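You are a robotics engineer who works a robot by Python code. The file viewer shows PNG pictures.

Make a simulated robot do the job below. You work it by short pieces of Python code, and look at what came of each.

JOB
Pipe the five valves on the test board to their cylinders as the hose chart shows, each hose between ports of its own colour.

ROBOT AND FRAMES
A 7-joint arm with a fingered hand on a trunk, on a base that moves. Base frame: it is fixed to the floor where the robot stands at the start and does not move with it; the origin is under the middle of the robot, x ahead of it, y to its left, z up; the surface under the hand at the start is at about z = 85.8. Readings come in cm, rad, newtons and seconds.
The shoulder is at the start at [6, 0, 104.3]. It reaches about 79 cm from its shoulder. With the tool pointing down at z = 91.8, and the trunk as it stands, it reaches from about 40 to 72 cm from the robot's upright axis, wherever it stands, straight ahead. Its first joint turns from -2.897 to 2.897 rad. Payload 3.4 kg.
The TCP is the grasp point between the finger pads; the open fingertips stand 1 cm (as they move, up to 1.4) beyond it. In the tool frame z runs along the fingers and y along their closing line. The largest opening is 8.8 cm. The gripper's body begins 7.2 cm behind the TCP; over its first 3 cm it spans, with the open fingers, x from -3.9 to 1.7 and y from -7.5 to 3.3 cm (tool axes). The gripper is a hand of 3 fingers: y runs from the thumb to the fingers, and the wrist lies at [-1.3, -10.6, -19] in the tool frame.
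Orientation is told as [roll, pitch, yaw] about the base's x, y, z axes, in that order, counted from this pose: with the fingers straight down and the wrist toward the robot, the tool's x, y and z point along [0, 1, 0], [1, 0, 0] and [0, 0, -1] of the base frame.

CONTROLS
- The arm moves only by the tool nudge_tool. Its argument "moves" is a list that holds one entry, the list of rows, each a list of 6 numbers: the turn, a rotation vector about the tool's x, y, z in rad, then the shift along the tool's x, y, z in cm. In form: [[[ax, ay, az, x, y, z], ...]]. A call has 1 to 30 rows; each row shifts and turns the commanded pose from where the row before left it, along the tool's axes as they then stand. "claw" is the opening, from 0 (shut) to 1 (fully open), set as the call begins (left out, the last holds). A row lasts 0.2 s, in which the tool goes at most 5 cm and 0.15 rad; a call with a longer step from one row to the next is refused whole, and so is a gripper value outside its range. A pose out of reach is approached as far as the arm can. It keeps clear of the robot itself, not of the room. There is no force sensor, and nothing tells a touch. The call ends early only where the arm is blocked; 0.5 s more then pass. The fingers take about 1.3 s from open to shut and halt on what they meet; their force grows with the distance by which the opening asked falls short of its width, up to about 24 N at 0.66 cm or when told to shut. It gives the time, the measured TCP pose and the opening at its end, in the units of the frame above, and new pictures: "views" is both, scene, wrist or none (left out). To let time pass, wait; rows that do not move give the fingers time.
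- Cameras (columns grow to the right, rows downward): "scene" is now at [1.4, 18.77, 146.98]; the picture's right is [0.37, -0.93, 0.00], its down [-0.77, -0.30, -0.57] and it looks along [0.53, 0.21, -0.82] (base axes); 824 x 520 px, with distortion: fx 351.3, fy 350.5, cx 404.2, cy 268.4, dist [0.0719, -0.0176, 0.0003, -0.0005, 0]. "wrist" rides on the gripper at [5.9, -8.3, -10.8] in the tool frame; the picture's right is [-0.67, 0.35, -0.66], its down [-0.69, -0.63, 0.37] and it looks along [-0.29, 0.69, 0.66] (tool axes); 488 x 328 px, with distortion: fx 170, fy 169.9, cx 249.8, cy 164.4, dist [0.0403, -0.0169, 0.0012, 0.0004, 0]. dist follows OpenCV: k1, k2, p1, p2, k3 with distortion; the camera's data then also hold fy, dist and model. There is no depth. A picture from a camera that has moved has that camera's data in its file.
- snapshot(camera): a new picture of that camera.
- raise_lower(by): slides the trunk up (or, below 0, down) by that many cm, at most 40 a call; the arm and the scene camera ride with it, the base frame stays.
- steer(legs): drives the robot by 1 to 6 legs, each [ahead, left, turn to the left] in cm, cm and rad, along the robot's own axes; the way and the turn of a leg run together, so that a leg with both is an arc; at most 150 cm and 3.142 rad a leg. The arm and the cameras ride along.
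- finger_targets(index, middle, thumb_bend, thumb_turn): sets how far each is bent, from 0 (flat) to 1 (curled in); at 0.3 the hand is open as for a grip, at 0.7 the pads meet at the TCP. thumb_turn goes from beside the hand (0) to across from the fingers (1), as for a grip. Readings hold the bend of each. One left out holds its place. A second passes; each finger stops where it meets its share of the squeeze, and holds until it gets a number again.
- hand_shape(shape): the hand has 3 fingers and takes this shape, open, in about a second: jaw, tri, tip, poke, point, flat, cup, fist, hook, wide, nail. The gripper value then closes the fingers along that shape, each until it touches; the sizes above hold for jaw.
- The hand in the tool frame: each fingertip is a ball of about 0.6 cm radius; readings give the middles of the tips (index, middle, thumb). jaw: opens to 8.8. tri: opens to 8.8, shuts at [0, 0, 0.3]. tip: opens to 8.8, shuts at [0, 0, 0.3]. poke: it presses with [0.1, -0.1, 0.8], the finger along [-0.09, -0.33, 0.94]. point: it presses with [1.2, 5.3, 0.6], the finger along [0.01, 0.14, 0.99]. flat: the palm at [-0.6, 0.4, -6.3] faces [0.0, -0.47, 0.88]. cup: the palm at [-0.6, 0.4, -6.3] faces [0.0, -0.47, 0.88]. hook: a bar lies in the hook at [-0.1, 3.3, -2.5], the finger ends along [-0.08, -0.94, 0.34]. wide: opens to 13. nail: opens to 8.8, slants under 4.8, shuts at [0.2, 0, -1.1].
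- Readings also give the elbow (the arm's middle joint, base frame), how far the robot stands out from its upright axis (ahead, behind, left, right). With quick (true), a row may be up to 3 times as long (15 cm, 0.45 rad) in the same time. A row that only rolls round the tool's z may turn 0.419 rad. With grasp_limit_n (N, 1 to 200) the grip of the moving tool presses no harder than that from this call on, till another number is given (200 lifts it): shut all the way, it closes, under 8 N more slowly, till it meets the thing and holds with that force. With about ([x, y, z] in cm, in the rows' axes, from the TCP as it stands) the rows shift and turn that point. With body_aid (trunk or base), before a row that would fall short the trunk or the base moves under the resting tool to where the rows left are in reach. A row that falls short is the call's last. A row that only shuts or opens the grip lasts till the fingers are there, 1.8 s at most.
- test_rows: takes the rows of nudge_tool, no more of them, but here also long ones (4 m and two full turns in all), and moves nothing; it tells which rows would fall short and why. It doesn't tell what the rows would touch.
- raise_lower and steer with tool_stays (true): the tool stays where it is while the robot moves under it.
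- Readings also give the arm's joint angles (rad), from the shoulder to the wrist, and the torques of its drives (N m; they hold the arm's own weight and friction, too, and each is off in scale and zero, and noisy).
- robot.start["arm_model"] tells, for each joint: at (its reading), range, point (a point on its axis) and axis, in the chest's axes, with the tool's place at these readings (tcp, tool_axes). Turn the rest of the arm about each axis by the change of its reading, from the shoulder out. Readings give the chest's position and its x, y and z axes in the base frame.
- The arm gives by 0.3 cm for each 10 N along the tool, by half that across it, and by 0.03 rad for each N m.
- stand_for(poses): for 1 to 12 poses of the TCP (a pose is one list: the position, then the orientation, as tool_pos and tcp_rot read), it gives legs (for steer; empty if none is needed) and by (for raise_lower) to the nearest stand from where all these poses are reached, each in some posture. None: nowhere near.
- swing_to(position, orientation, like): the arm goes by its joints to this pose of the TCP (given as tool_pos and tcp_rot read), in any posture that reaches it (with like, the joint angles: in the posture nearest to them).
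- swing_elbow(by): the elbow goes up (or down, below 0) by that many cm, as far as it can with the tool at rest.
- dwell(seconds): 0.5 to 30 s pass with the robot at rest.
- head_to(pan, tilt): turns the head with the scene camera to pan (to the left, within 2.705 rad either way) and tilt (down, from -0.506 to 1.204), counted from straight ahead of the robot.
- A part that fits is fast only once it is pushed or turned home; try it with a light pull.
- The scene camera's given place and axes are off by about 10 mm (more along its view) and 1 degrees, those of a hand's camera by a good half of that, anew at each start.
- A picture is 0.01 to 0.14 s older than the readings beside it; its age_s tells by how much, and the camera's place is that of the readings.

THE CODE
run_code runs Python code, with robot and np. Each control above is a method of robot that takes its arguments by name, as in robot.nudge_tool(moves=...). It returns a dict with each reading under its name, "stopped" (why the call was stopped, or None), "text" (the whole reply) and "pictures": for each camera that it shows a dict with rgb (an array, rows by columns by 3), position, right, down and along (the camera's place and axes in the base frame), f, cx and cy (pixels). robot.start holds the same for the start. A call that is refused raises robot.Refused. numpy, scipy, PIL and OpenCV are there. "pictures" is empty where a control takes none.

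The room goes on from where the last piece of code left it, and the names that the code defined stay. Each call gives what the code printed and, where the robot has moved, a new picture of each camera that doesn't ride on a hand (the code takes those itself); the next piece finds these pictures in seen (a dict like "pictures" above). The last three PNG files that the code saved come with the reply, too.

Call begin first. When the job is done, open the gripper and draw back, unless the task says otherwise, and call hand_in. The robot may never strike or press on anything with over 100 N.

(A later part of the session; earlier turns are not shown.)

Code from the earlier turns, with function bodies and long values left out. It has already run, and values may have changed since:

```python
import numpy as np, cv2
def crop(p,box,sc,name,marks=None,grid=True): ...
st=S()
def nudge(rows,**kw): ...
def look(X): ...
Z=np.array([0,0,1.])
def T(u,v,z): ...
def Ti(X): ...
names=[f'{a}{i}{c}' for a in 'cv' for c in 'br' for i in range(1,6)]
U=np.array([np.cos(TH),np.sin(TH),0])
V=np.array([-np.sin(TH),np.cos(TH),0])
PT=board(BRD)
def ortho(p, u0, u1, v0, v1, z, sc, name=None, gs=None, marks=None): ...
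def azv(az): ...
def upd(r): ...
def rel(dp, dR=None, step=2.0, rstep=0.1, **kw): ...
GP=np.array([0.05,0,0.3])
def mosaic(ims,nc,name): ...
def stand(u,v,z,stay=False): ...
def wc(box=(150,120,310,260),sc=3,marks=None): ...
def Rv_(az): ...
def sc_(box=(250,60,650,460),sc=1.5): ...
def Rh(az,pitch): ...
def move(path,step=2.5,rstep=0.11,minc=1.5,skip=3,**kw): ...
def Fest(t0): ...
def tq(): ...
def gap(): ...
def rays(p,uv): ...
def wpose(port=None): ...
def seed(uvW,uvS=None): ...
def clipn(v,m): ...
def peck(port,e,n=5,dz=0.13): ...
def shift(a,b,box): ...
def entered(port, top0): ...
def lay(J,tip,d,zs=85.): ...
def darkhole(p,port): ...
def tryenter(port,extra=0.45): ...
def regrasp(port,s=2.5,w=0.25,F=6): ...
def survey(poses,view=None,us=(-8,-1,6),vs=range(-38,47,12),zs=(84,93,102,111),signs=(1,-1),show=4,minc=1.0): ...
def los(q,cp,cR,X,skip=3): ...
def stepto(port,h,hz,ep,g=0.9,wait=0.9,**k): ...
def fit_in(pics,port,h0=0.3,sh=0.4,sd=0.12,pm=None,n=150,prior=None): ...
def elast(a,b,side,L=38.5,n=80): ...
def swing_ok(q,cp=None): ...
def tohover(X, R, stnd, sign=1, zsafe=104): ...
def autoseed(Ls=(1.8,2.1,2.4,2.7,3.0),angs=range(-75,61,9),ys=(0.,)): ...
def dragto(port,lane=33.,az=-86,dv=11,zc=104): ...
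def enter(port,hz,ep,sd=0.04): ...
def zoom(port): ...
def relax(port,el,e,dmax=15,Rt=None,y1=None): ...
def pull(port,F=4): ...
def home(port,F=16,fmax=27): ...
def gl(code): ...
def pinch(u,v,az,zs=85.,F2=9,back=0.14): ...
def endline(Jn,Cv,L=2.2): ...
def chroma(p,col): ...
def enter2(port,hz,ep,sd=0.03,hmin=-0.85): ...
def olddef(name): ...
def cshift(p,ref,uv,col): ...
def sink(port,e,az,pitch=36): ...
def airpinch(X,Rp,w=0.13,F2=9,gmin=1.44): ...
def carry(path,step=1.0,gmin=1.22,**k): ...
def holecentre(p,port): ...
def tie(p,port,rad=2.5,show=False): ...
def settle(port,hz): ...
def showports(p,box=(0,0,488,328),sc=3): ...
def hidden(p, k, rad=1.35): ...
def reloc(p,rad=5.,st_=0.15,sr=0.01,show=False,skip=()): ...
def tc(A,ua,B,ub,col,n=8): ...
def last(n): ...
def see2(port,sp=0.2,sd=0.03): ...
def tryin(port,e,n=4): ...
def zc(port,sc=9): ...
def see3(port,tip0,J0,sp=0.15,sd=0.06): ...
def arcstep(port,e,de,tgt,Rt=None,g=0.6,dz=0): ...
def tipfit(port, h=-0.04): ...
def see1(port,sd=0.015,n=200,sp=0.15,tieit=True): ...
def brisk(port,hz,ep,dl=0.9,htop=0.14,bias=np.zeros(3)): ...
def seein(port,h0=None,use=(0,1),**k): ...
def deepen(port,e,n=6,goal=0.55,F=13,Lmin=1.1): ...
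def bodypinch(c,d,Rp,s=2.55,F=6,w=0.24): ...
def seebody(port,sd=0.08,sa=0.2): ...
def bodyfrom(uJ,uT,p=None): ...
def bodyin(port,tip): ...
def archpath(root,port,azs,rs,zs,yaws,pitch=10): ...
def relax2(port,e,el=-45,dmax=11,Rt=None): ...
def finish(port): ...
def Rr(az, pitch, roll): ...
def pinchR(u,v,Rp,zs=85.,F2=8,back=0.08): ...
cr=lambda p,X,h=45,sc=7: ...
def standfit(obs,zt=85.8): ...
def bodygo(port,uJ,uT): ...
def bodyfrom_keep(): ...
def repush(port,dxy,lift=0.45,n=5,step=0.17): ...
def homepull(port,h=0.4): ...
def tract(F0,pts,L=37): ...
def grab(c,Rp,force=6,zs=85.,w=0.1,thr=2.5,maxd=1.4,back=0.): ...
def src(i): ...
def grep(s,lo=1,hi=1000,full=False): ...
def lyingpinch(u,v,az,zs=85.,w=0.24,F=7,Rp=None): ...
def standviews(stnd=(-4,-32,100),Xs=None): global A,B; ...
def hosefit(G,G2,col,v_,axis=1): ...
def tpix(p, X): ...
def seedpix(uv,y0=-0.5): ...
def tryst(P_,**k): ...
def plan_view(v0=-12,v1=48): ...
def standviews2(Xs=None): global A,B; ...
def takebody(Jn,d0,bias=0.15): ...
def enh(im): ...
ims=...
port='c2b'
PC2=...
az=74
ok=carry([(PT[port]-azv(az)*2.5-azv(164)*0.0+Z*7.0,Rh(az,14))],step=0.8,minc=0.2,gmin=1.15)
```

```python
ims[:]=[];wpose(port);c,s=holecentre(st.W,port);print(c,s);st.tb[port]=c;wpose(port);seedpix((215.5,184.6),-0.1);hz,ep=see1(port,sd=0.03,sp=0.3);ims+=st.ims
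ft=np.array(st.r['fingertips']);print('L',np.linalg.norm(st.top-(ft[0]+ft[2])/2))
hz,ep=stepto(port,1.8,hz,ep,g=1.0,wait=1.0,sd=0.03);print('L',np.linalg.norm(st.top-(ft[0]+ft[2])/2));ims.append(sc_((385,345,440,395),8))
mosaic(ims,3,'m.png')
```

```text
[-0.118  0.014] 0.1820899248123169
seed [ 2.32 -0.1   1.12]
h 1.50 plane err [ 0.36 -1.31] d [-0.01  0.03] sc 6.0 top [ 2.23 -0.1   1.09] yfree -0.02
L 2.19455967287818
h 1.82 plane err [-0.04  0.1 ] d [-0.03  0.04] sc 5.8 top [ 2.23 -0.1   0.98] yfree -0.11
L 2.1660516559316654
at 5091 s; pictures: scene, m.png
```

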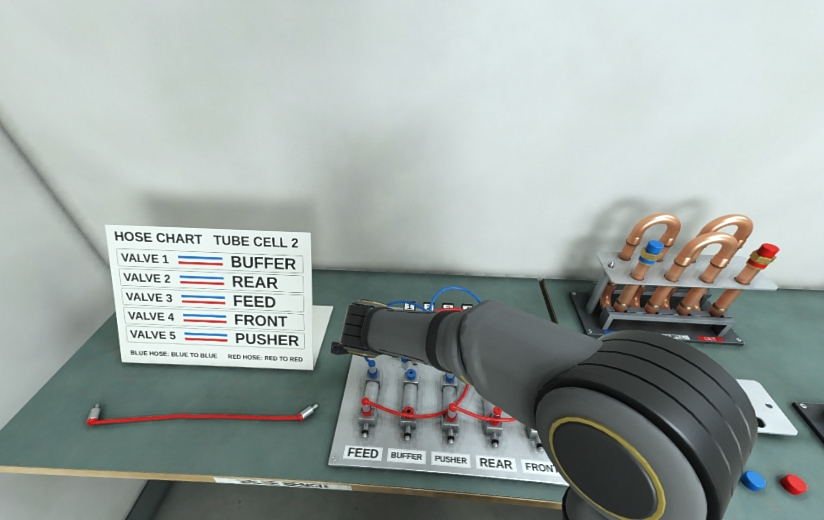

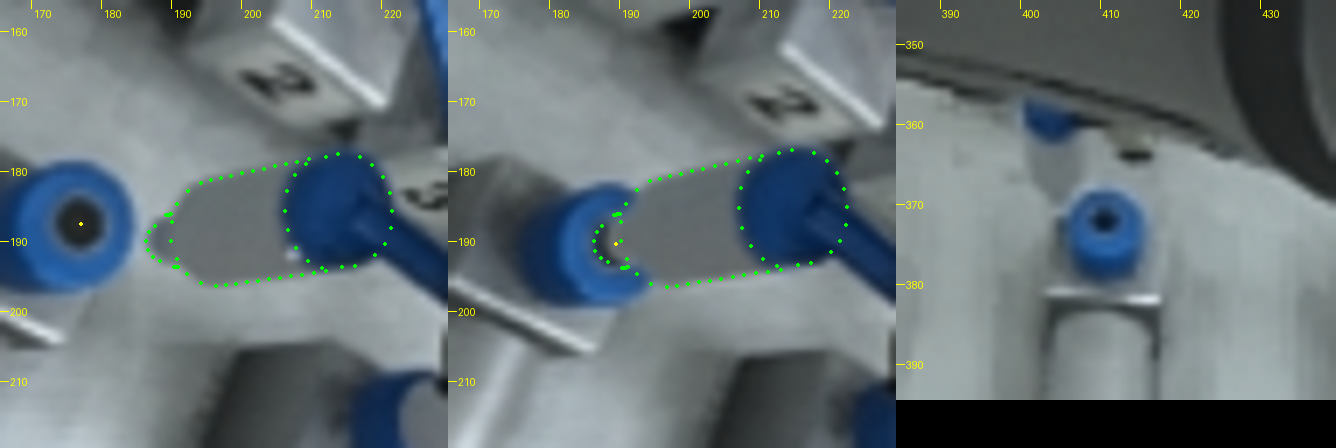

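```python
hz,ep=stepto(port,1.0,hz,ep,g=1.0,wait=1.0,sd=0.03);see2(port,0.2,0.03);i2=list(st.ims);hz,ep=see1(port,sd=0.03)
hz,sh=enter2(port,hz,ep,hmin=-0.9);ims0=list(ims);e=settle(port,hz);mosaic(ims0+[zc(port,7.5)]+st.ims+[sc_((385,345,435,395),8)]+i2[1:],5,'m.png');st.held=False;seein(port,0.15,sh=0.2,sd=0.06);st.held=True
ft=np.array(st.r['fingertips']);print(np.linalg.norm(st.top-(ft[0]+ft[2])/2))
```

```text
h 0.88 plane err [0.09 0.03] d [0.   0.02] sc 6.1 top [ 2.26 -0.1   1.1 ] yfree -0.15
stereo tip [-0.32  0.58  1.03] d [0.   0.01] sc 6.1 top [ 2.29 -0.18  0.94]
h 1.03 plane err [0.1  0.02] d [0.   0.02] sc 6.2 top [ 2.28 -0.18  0.94] yfree -0.17
h 0.75 plane err [-0.03 -0.  ] d [0.01 0.01] sc 6.0 top [ 2.29 -0.18  0.94] yfree -0.16
h 0.62 plane err [-0.06  0.01] d [-0.01  0.02] sc 5.9 top [ 2.29 -0.18  0.92] yfree -0.15
(0.61, [-0.04, -0.01], [0.0, 0.0])
(0.38, [-0.01, -0.07], [-0.3, 0.1])
(0.24, [-0.01, 0.0], [-0.3, 0.1])
(0.07, [-0.02, 0.07], [-0.4, 0.1])
(-0.07, [-0.04, 0.06], [-0.4, 0.2])
(-0.23, [0.02, -0.04], [0.1, -0.3])
(-0.45, [0.01, 0.02], [1.3, -0.6])
dark 0.00
depth 0.23 top off [ 0.18 -0.08] tool top [ 2.28 -0.15  0.5 ] pinch-J [-0.44 -2.08  0.73] gap 1.35 sc 259 dark 0.06
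y0 -0.23
depth 0.27 top off [ 0.23 -0.13] tool top [ 2.26 -0.09  0.55] pinch-J [-0.49 -2.03  0.78] gap 1.35 sc 266 dark 0.00
2.1188510752156327
at 5112 s; pictures: scene, m.png
```

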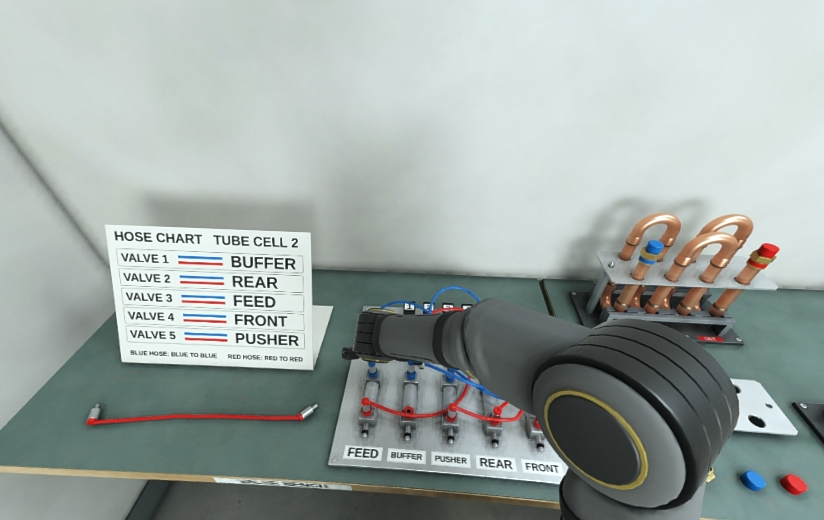

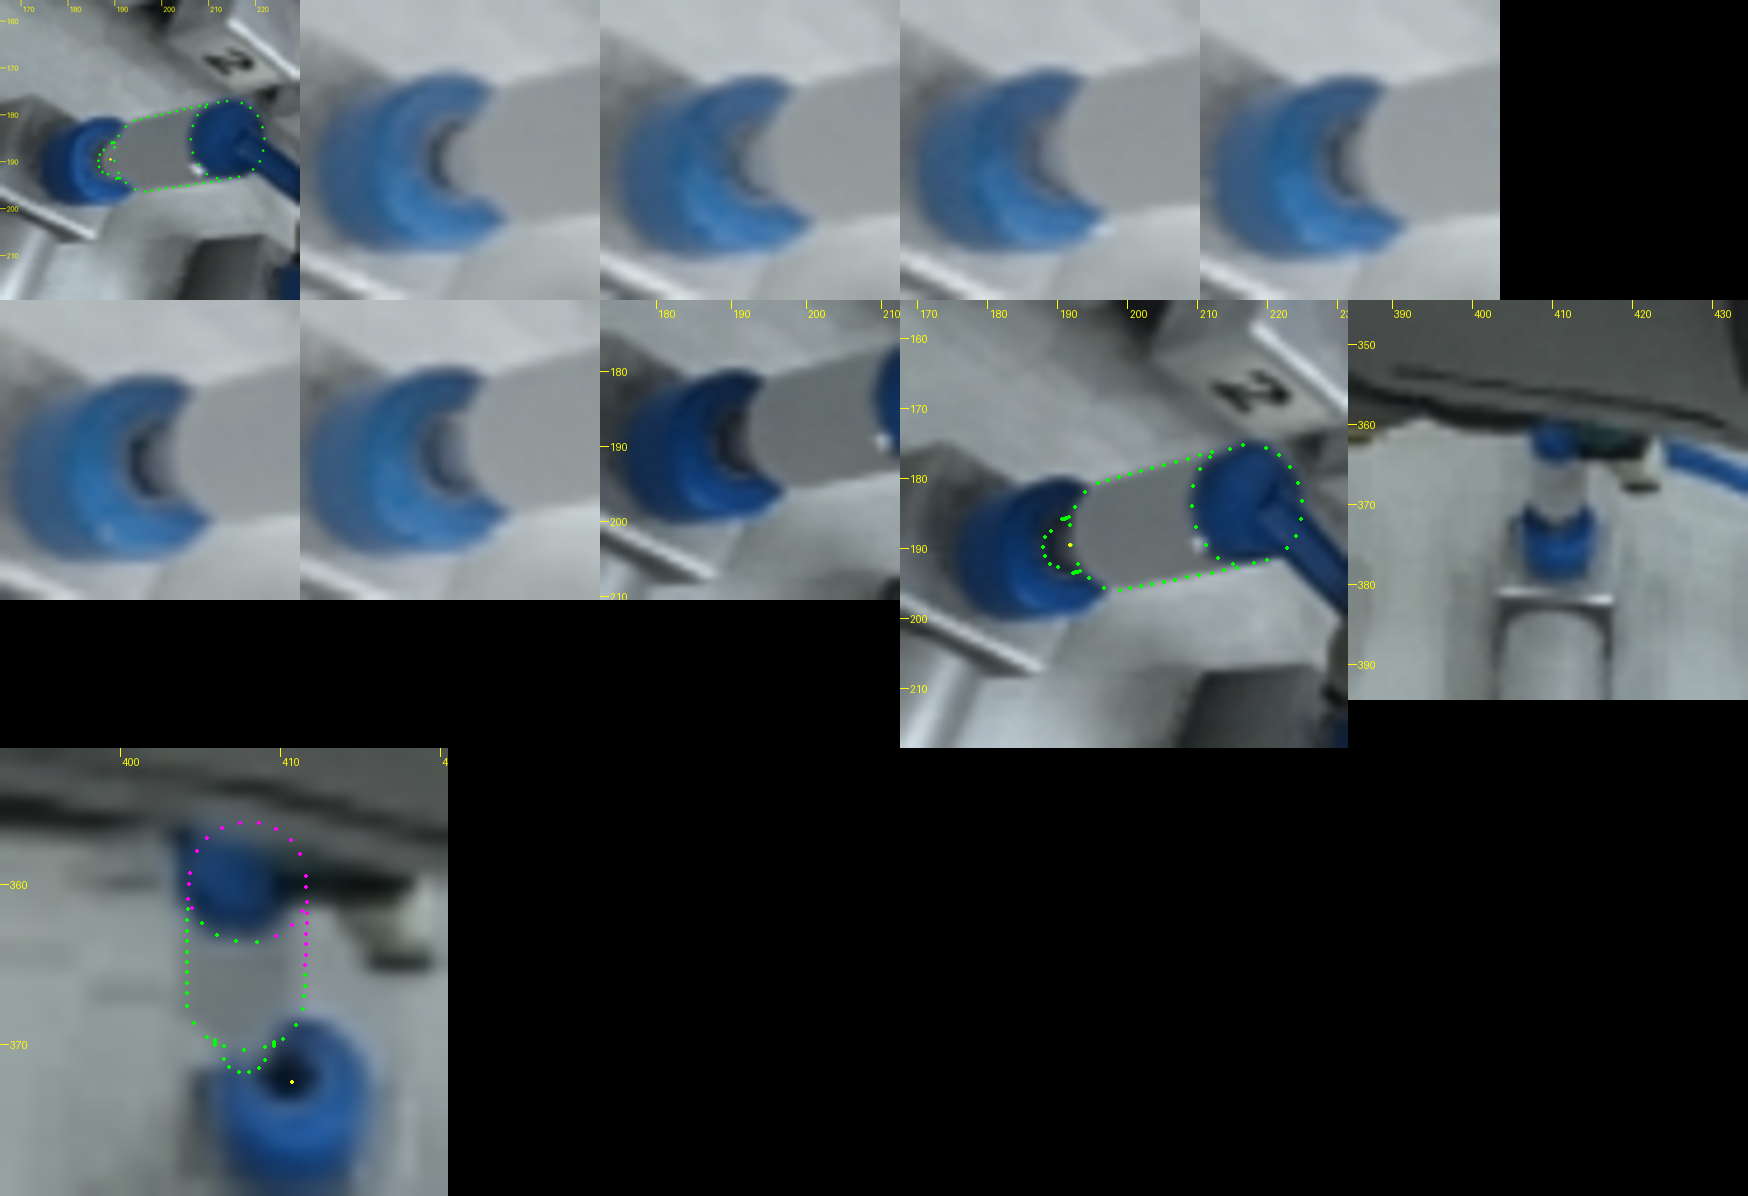

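```python
ims[:]=[];st.Lp=2.16;st.t0=tq();e=seein(port,0.27,sh=0.08,sd=0.06);e,ok=relax2(port,e,-42);print(ok,st.r['fingertips'])
if ok: e=deepen(port,e,n=4,F=10,Lmin=1.15)
st.held=False;seein(port,st.h,sh=0.25,sd=0.1);ims+=st.ims;st.held=True;ims.append(wc((100,90,400,328),1.5))
mosaic(ims,5,'m.png')
```

```text
depth 0.26 top off [ 0.22 -0.13] tool top [ 2.26 -0.1   0.54] pinch-J [-0.48 -2.03  0.77] gap 1.35 sc 261 dark 0.03
depth 0.25 top off [ 0.02 -0.1 ] tool top [ 2.21 -0.13  0.12] pinch-J [-0.46 -2.1   0.34] gap 1.33 sc 263 dark 0.00
depth 0.24 top off [-0.12 -0.11] tool top [ 2.07 -0.29 -0.22] pinch-J [-0.3  -2.08 -0.01] gap 1.33 sc 259 dark 0.00
weak tie 4.4 depth 0.21 top off [-0.37 -0.03] tool top [ 1.85 -0.49 -0.48] pinch-J [-0.07 -2.   -0.31] gap 1.09 sc 253 dark 0.00
STOP
False [[0.3, 0.43, 0.35], [-0.69, -0.18, -4.91], [-0.09, -0.66, 0.42]]
weak tie 4.3 depth 0.26 top off [-0.34 -0.09] tool top [ 1.81 -0.44 -0.42] pinch-J [-0.1  -1.93 -0.27] gap 1.09 sc 253 dark 0.00
at 5114 s; pictures: scene, m.png
```

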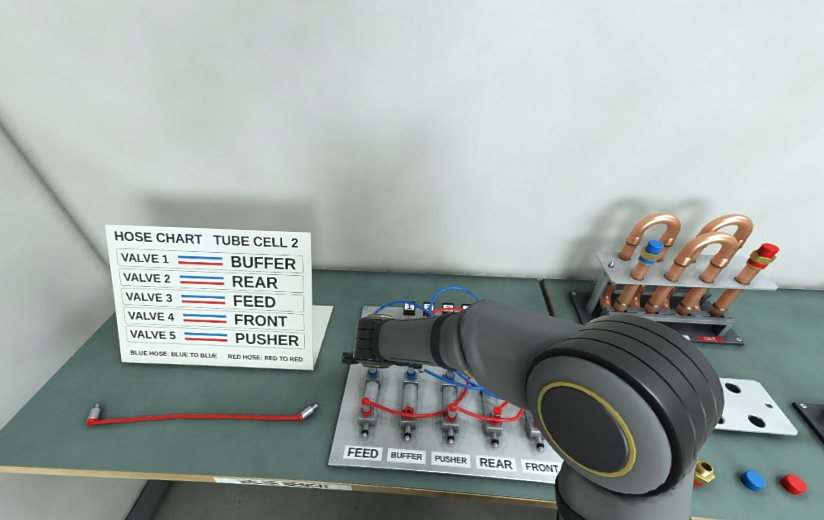

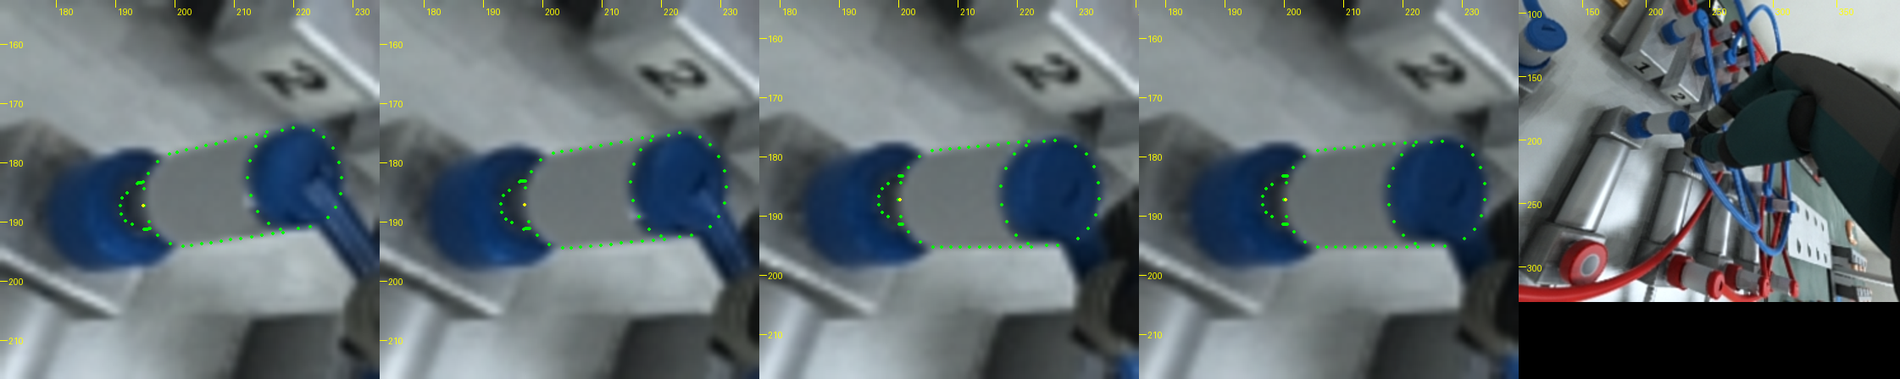

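```python
wpose(port);ft=np.array(st.r['fingertips']);mk=np.array([tpix(0,ft[0]),tpix(0,ft[2])])
a=enh(crop(st.W,(195,160,285,250),10,None));b=enh(crop(st.W,(150,90,350,310),4.1,None));c_=sc_((380,340,520,420),8);mosaic([a,b,c_],2,'m.png');print(mk,Ti(Fest(st.t0)),Ti(st.tp+st.tR@GP))
```

```text
[[239.632 192.579]
 [237.321 205.282]] [-0.21  -0.442  1.723] [ 43.712 -15.579  93.6  ]
at 5114 s; pictures: m.png
```

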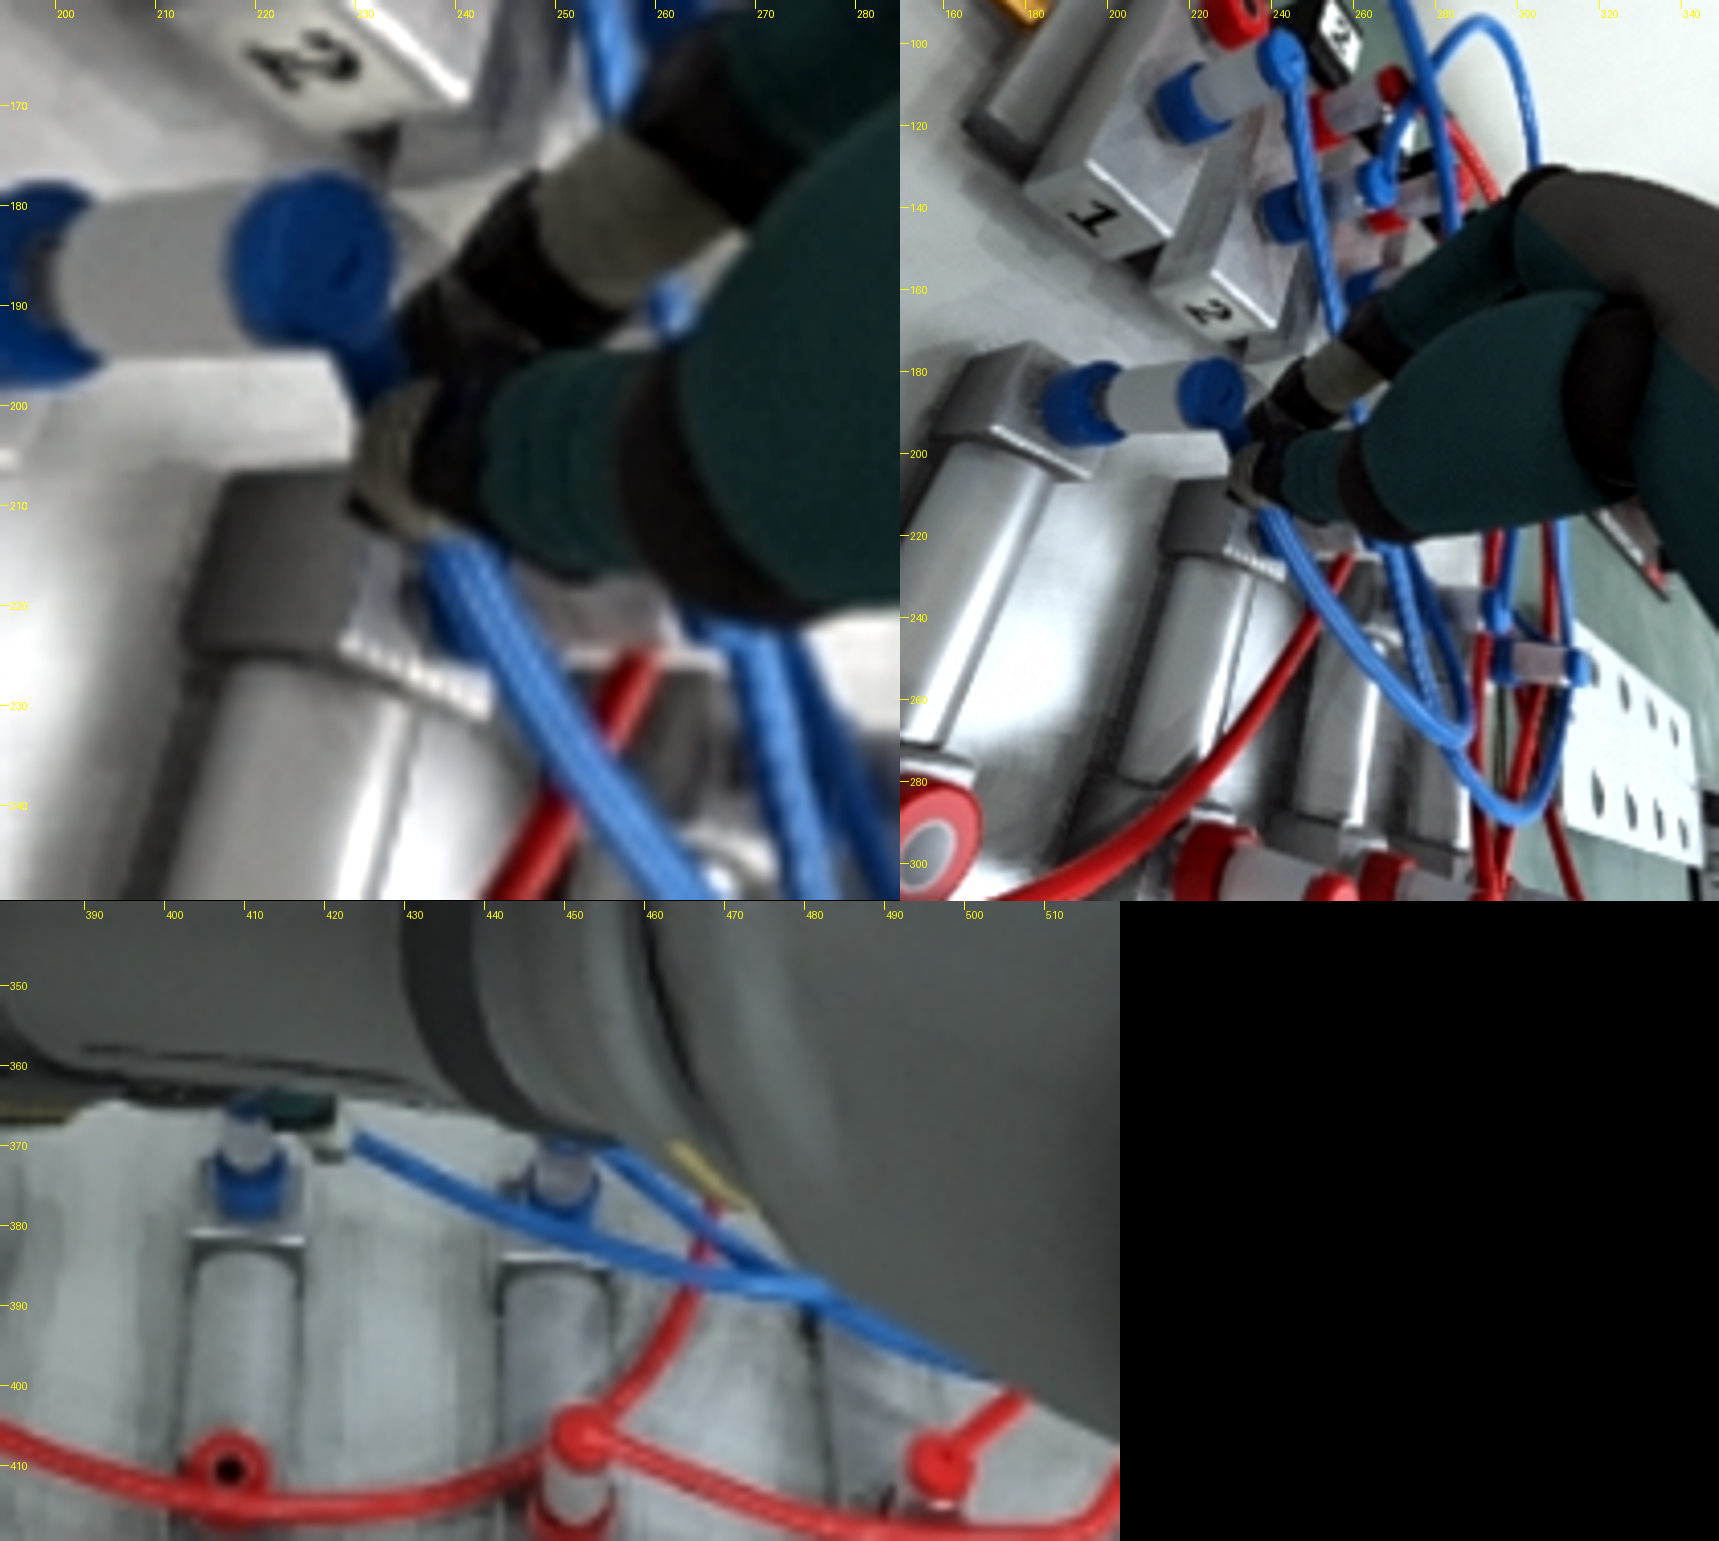

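```python
ims[:]=[];st.held=False;st.Lp=None
for k in range(2):
    rel(U*0.15+V*0.03,step=0.08);upd(robot.dwell(seconds=0.5));e=seein(port,0.26,sh=0.06,sd=0.08);print(st.r['fingertips'],Ti(Fest(st.t0)).round(1));ims.append(enh(crop(st.W,(185,165,265,235),10,None)))
mosaic(ims,2,'m.png')
```

```text
weak tie 4.4 depth 0.27 top off [-0.13 -0.02] tool top [ 1.87 -0.48 -0.51] pinch-J [-0.08 -2.02 -0.34] gap 0.89 sc 260 dark 0.03
[[0.3, 0.29, 0.46], [-0.69, -0.18, -4.91], [0.01, -0.6, 0.27]] [0.4 0.2 0.4]
depth 0.29 top off [ 0.02 -0.01] tool top [ 1.82 -0.49 -0.62] pinch-J [-0.07 -2.   -0.47] gap 0.89 sc 263 dark 0.00
[[0.3, 0.29, 0.46], [-0.69, -0.18, -4.91], [0.01, -0.6, 0.27]] [0.3 0.  0.9]
at 5117 s; pictures: scene, m.png
```

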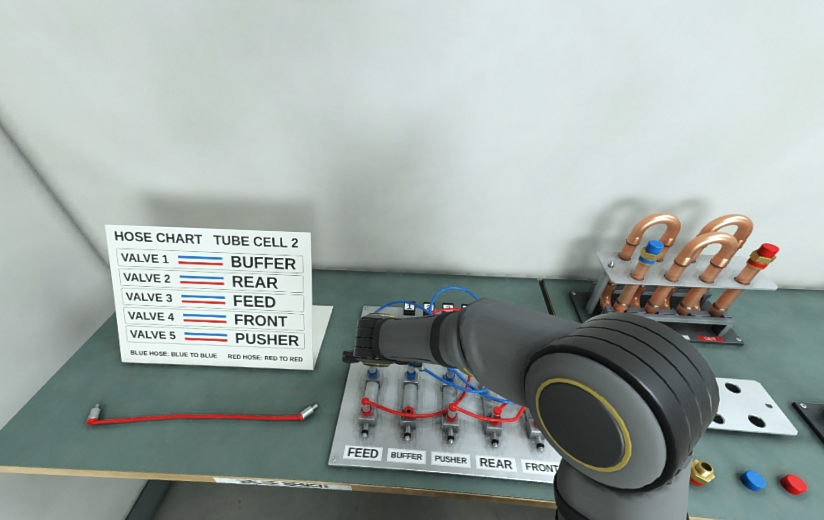

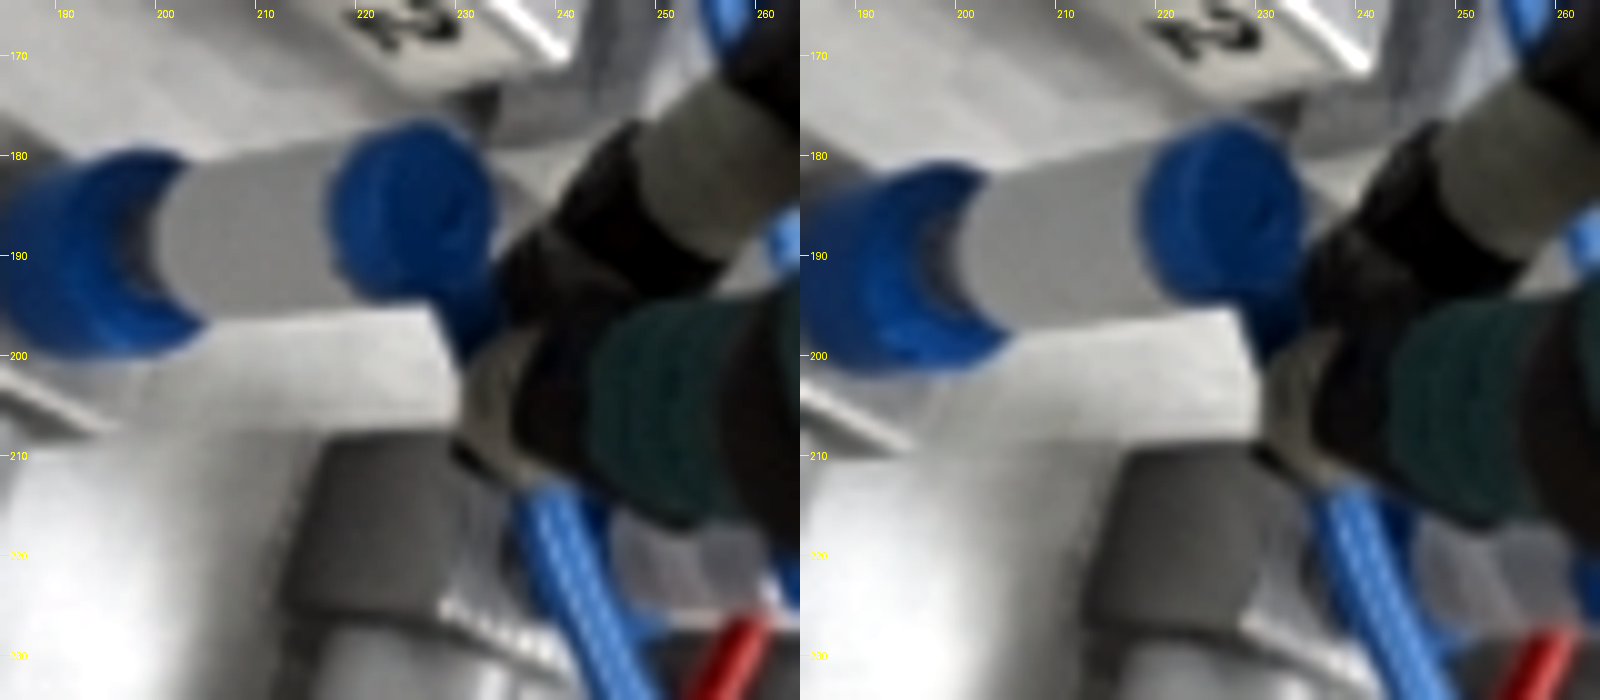

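```python
ims[:]=[]
rel(-Z*0.25,step=0.13);e=seein(port,0.29,sh=0.08,sd=0.08);print(st.r['fingertips']);ims.append(enh(crop(st.W,(185,165,275,240),9,None)))
nudge([[0,0,0,0,0,0.12],[0,0,0,0,0,0.12],[0]*6],claw=0.095,grasp_limit_n=200);e=seein(port,0.29,sh=0.08,sd=0.1);ft=np.array(st.r['fingertips']);print(ft.tolist(),tpix(0,(ft[0]+ft[2])/2));ims.append(enh(crop(st.W,(185,165,275,240),9,None)))
mosaic(ims,2,'m.png')
```

```text
weak tie 4.4 depth 0.31 top off [ 0.03 -0.18] tool top [ 1.67 -0.45 -0.74] pinch-J [-0.07 -1.88 -0.61] gap 0.89 sc 249 dark 0.03
[[0.3, 0.29, 0.46], [-0.69, -0.18, -4.91], [0.01, -0.6, 0.27]]
depth 0.21 top off [ 0.36 -0.36] tool top [ 1.55 -0.05 -1.03] pinch-J [-0.44 -1.73 -0.93] gap 2.14 sc 254 dark 0.00
[[0.02, 1.06, 0.29], [-0.7, -0.3, -4.05], [0.01, -1.08, 0.15]] [240.851 198.054]
at 5119 s; pictures: scene, m.png
```

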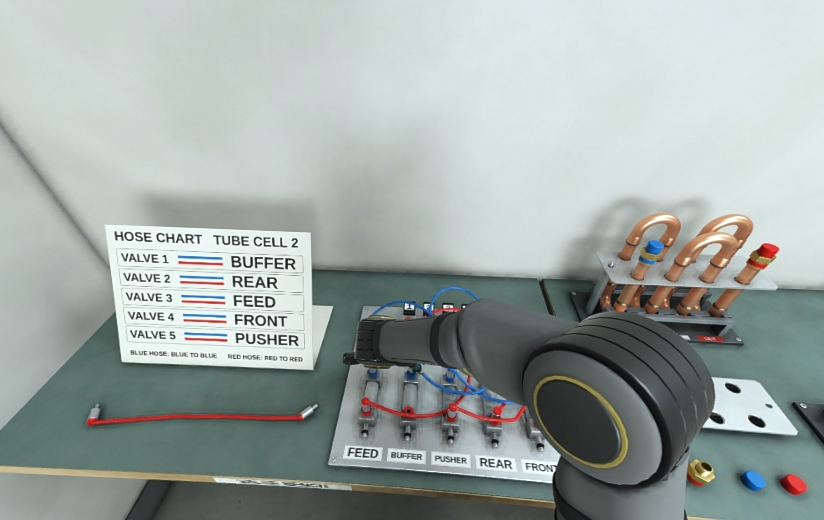

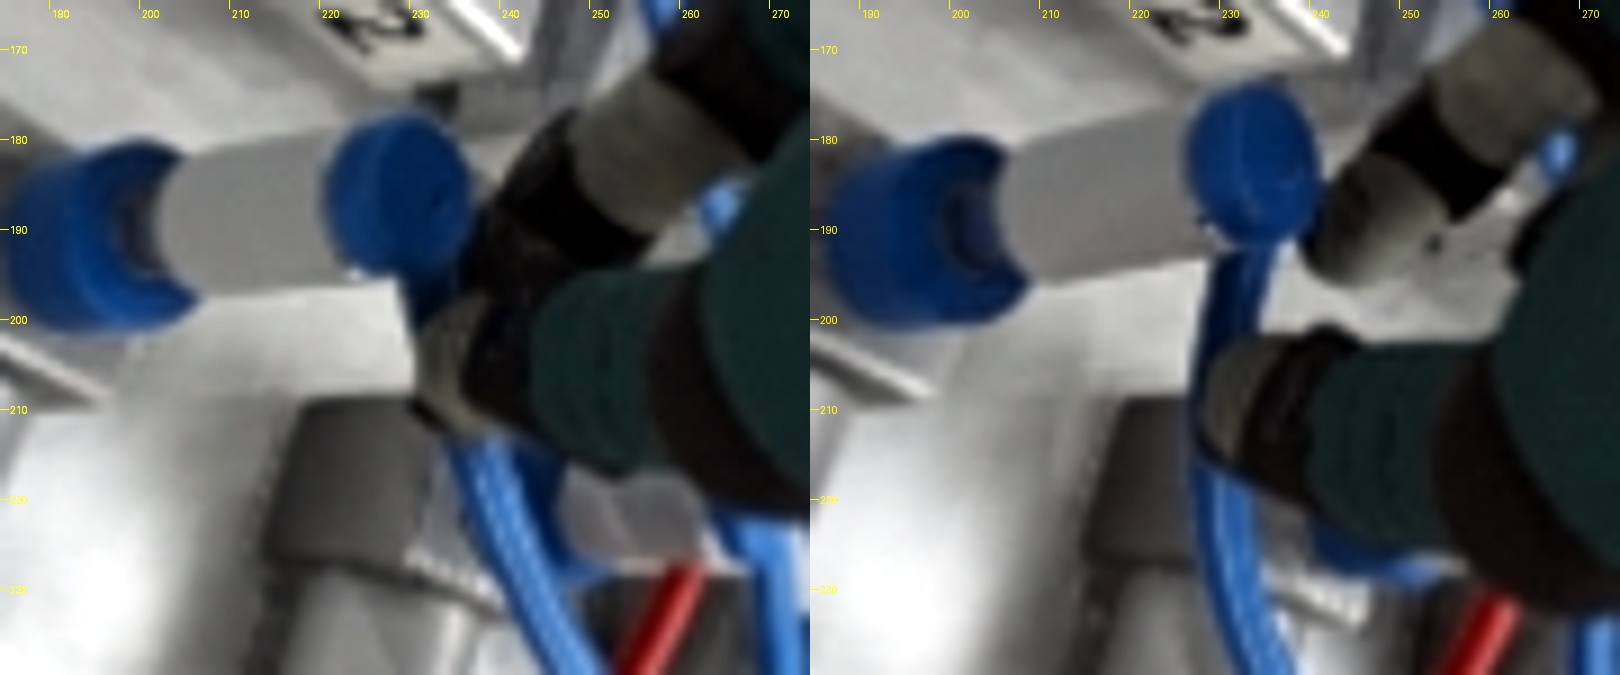

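```python
ims[:]=[]
rel(Z*0.3,step=0.15);e=seein(port,0.25,sh=0.08,sd=0.12);ims+=st.ims;ims.append(enh(crop(st.W,(185,165,275,240),6,None)));ims.append(sc_((380,340,480,420),6))
mosaic(ims,3,'m.png');print(Ti(st.d))
```

```text
weak tie 4.5 depth 0.25 top off [ 0.4  -0.17] tool top [ 1.75 -0.06 -0.77] pinch-J [-0.46 -1.85 -0.62] gap 2.14 sc 256 dark 0.06
[-0.11   0.046 -0.993]
at 5120 s; pictures: scene, m.png
```

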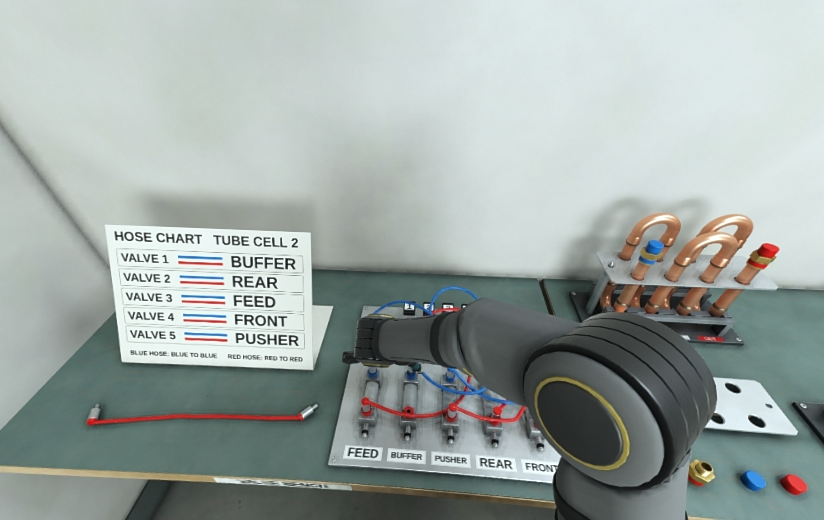

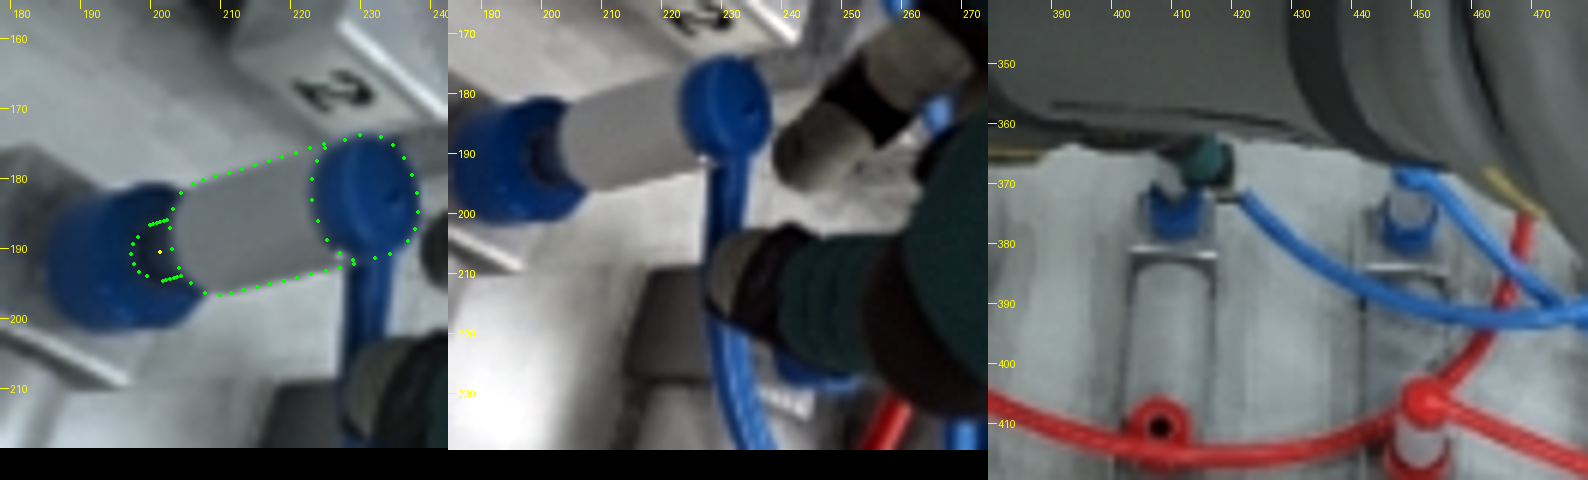

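```python
ims[:]=[]
for k in range(3):
    rel(Z*0.25,step=0.13);e=seein(port,0.25,sh=0.08,sd=0.12);ims.append(enh(crop(st.W,(175,165,265,240),6,None)))
    if np.linalg.norm(e)>0.6: break
ims.append(sc_((380,340,480,420),5.4));mosaic(ims,2,'m.png');print(Ti(st.d))
```

```text
weak tie 4.4 depth 0.25 top off [ 0.56 -0.05] tool top [ 1.98  0.05 -0.48] pinch-J [-0.62 -1.97 -0.29] gap 2.12 sc 253 dark 0.16
depth 0.28 top off [ 0.68 -0.06] tool top [ 2.1   0.18 -0.25] pinch-J [-0.76 -1.99 -0.04] gap 2.12 sc 269 dark 0.00
[-0.189  0.017 -0.982]
at 5122 s; pictures: scene, m.png
```

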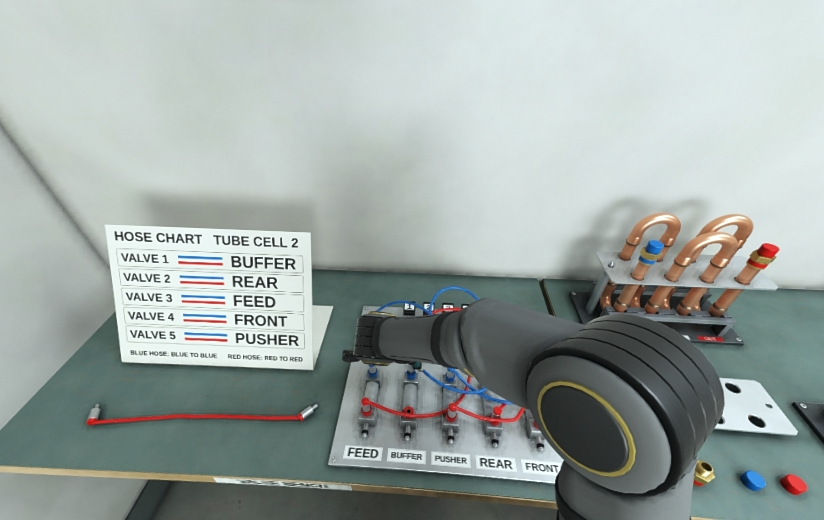

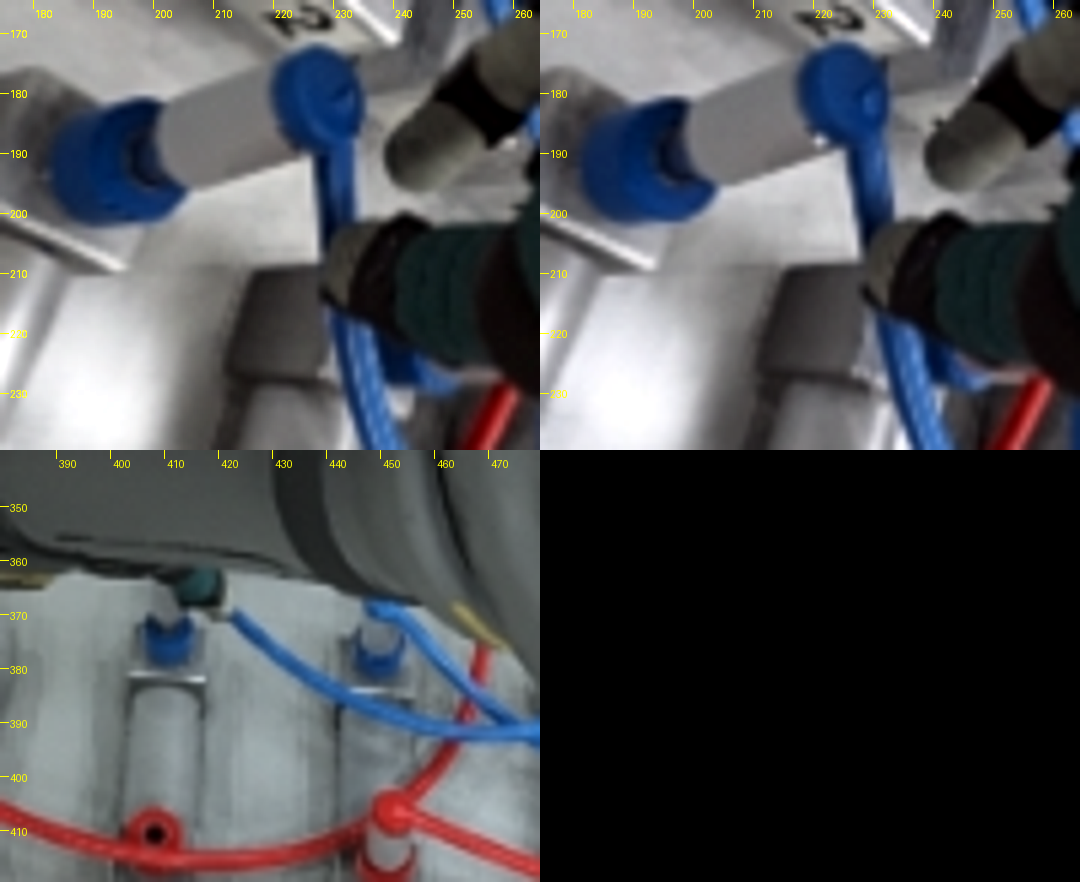

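```python
ims[:]=[]
rel(-U*0.4,step=0.13);e=seein(port,0.26,sh=0.08,sd=0.12);ims.append(enh(crop(st.W,(170,165,265,240),5,None)))
for k in range(5):
    rel(Z*0.2-clipn(e-U*0.15,0.2)*0.6,step=0.13);e=seein(port,0.26,sh=0.08,sd=0.12);ims.append(enh(crop(st.W,(170,165,265,240),5,None)))
    if np.linalg.norm(e)>0.6: break
ims.append(sc_((380,340,480,420),4.7));mosaic(ims,4,'m.png');print(Ti(st.d))
```

```text
depth 0.29 top off [ 0.3  -0.15] tool top [ 2.08  0.22 -0.24] pinch-J [-0.79 -1.96 -0.03] gap 1.98 sc 259 dark 0.03
weak tie 4.5 depth 0.27 top off [0.14 0.03] tool top [ 2.17  0.09 -0.05] pinch-J [-0.68 -2.04  0.17] gap 2.07 sc 260 dark 0.03
depth 0.28 top off [0.06 0.15] tool top [ 2.28 -0.01  0.08] pinch-J [-0.6  -2.13  0.33] gap 2.07 sc 264 dark 0.00
depth 0.27 top off [-0.09  0.15] tool top [ 2.36 -0.25  0.2 ] pinch-J [-0.38 -2.24  0.46] gap 2.07 sc 267 dark 0.00
weak tie 4.3 depth 0.28 top off [-0.54  0.22] tool top [ 2.38 -0.75  0.47] pinch-J [ 0.1  -2.33  0.73] gap 2.07 sc 264 dark 0.00
depth 0.32 top off [-0.67  0.55] tool top [ 2.76 -1.11  0.69] pinch-J [ 0.37 -2.74  1.02] gap 2.07 sc 147 dark 0.03
[ 0.188 -0.156 -0.97 ]
at 5127 s; pictures: scene, m.png
```

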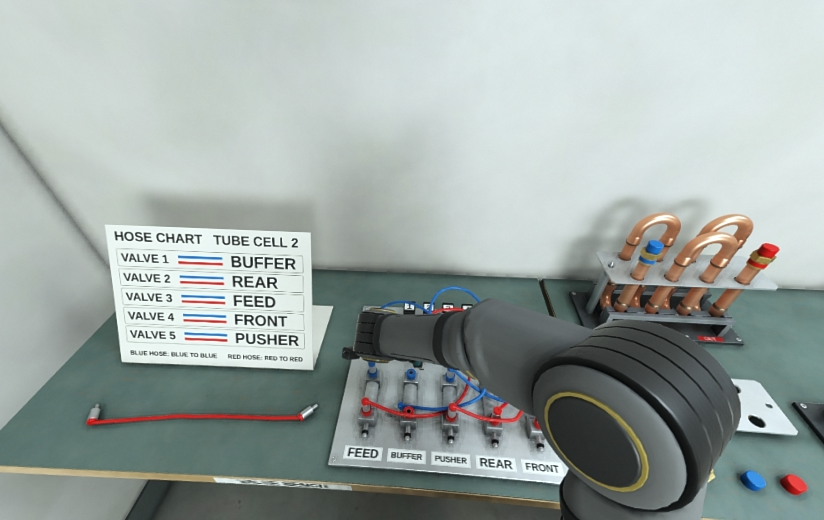

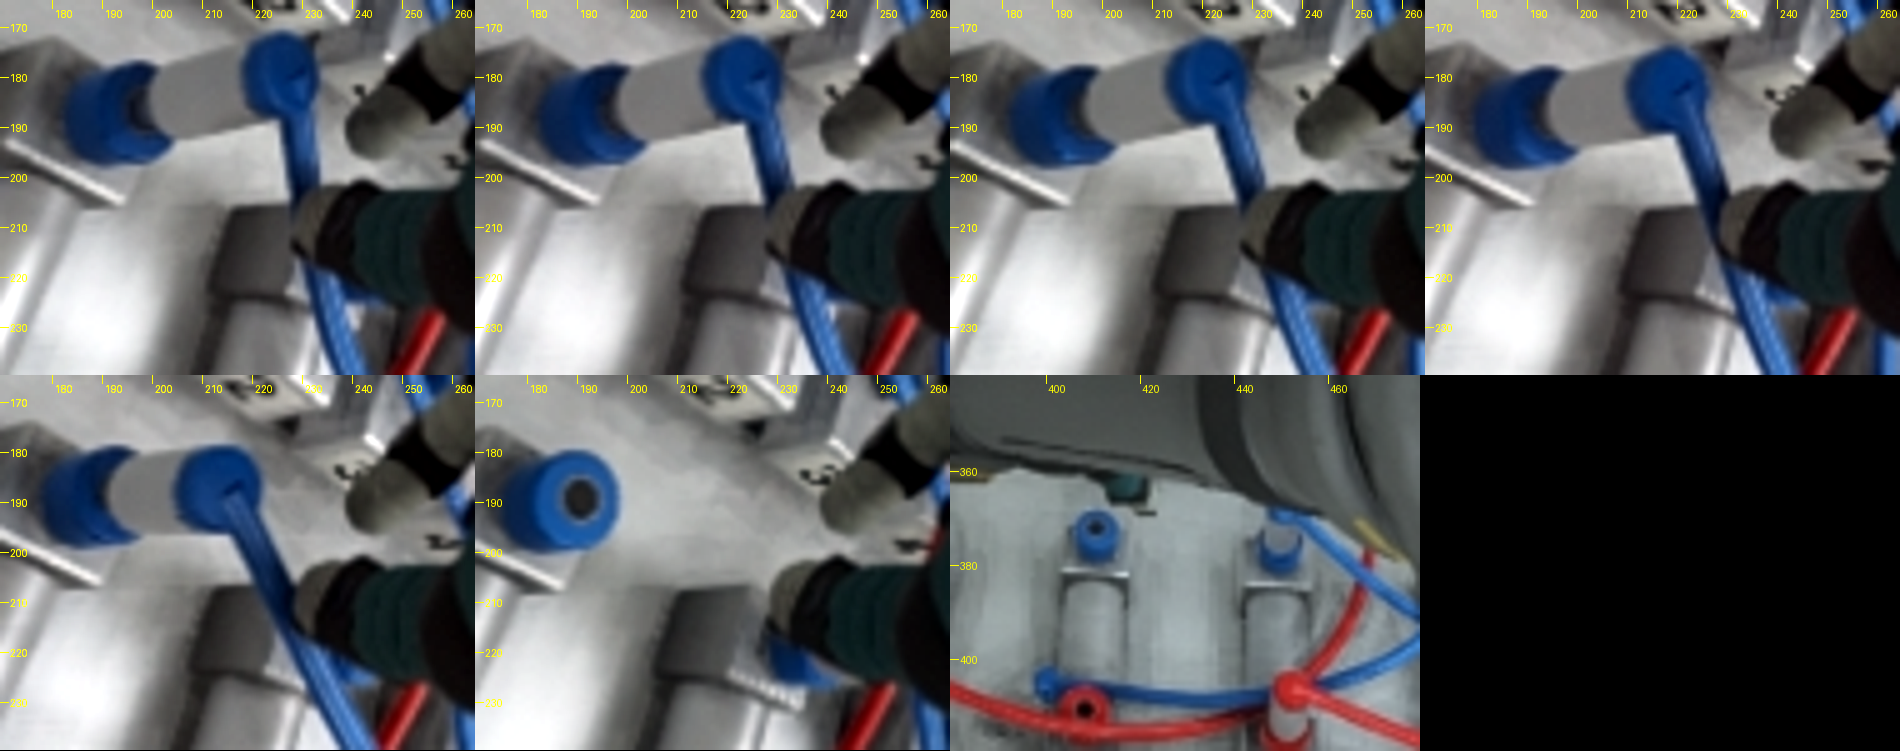

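```python
move([(st.p+Z*3,st.R),(T(44,-13,99),Rv_(90))],minc=-1);upd(robot.dwell(seconds=0.5));wpose();a=ortho(st.W,30,56,-34,-4,90,30,None,gs=2,marks=np.array([PT[k] for k in names]));w_=wc((0,120,360,328),2.6)
Xs=T(38.2,-11.8,88.3)
move([(T(41.5,-12,95.5),Rv_(90))],minc=-1);upd(robot.dwell(seconds=0.5));wpose();A=st.W
move([(T(40,-16.5,96),Rv_(90))],minc=-1);upd(robot.dwell(seconds=0.5));wpose();B=st.W
mosaic([a,w_],2,'a.png');mosaic([cr(A,Xs,45,9),cr(B,Xs,45,9)],2,'m.png');print(list(A.get('m',[])),list(B.get('m',[])))
```

```text
['c2r'] ['c2b', 'c2r']
at 5132 s; pictures: scene, a.png, m.png
```

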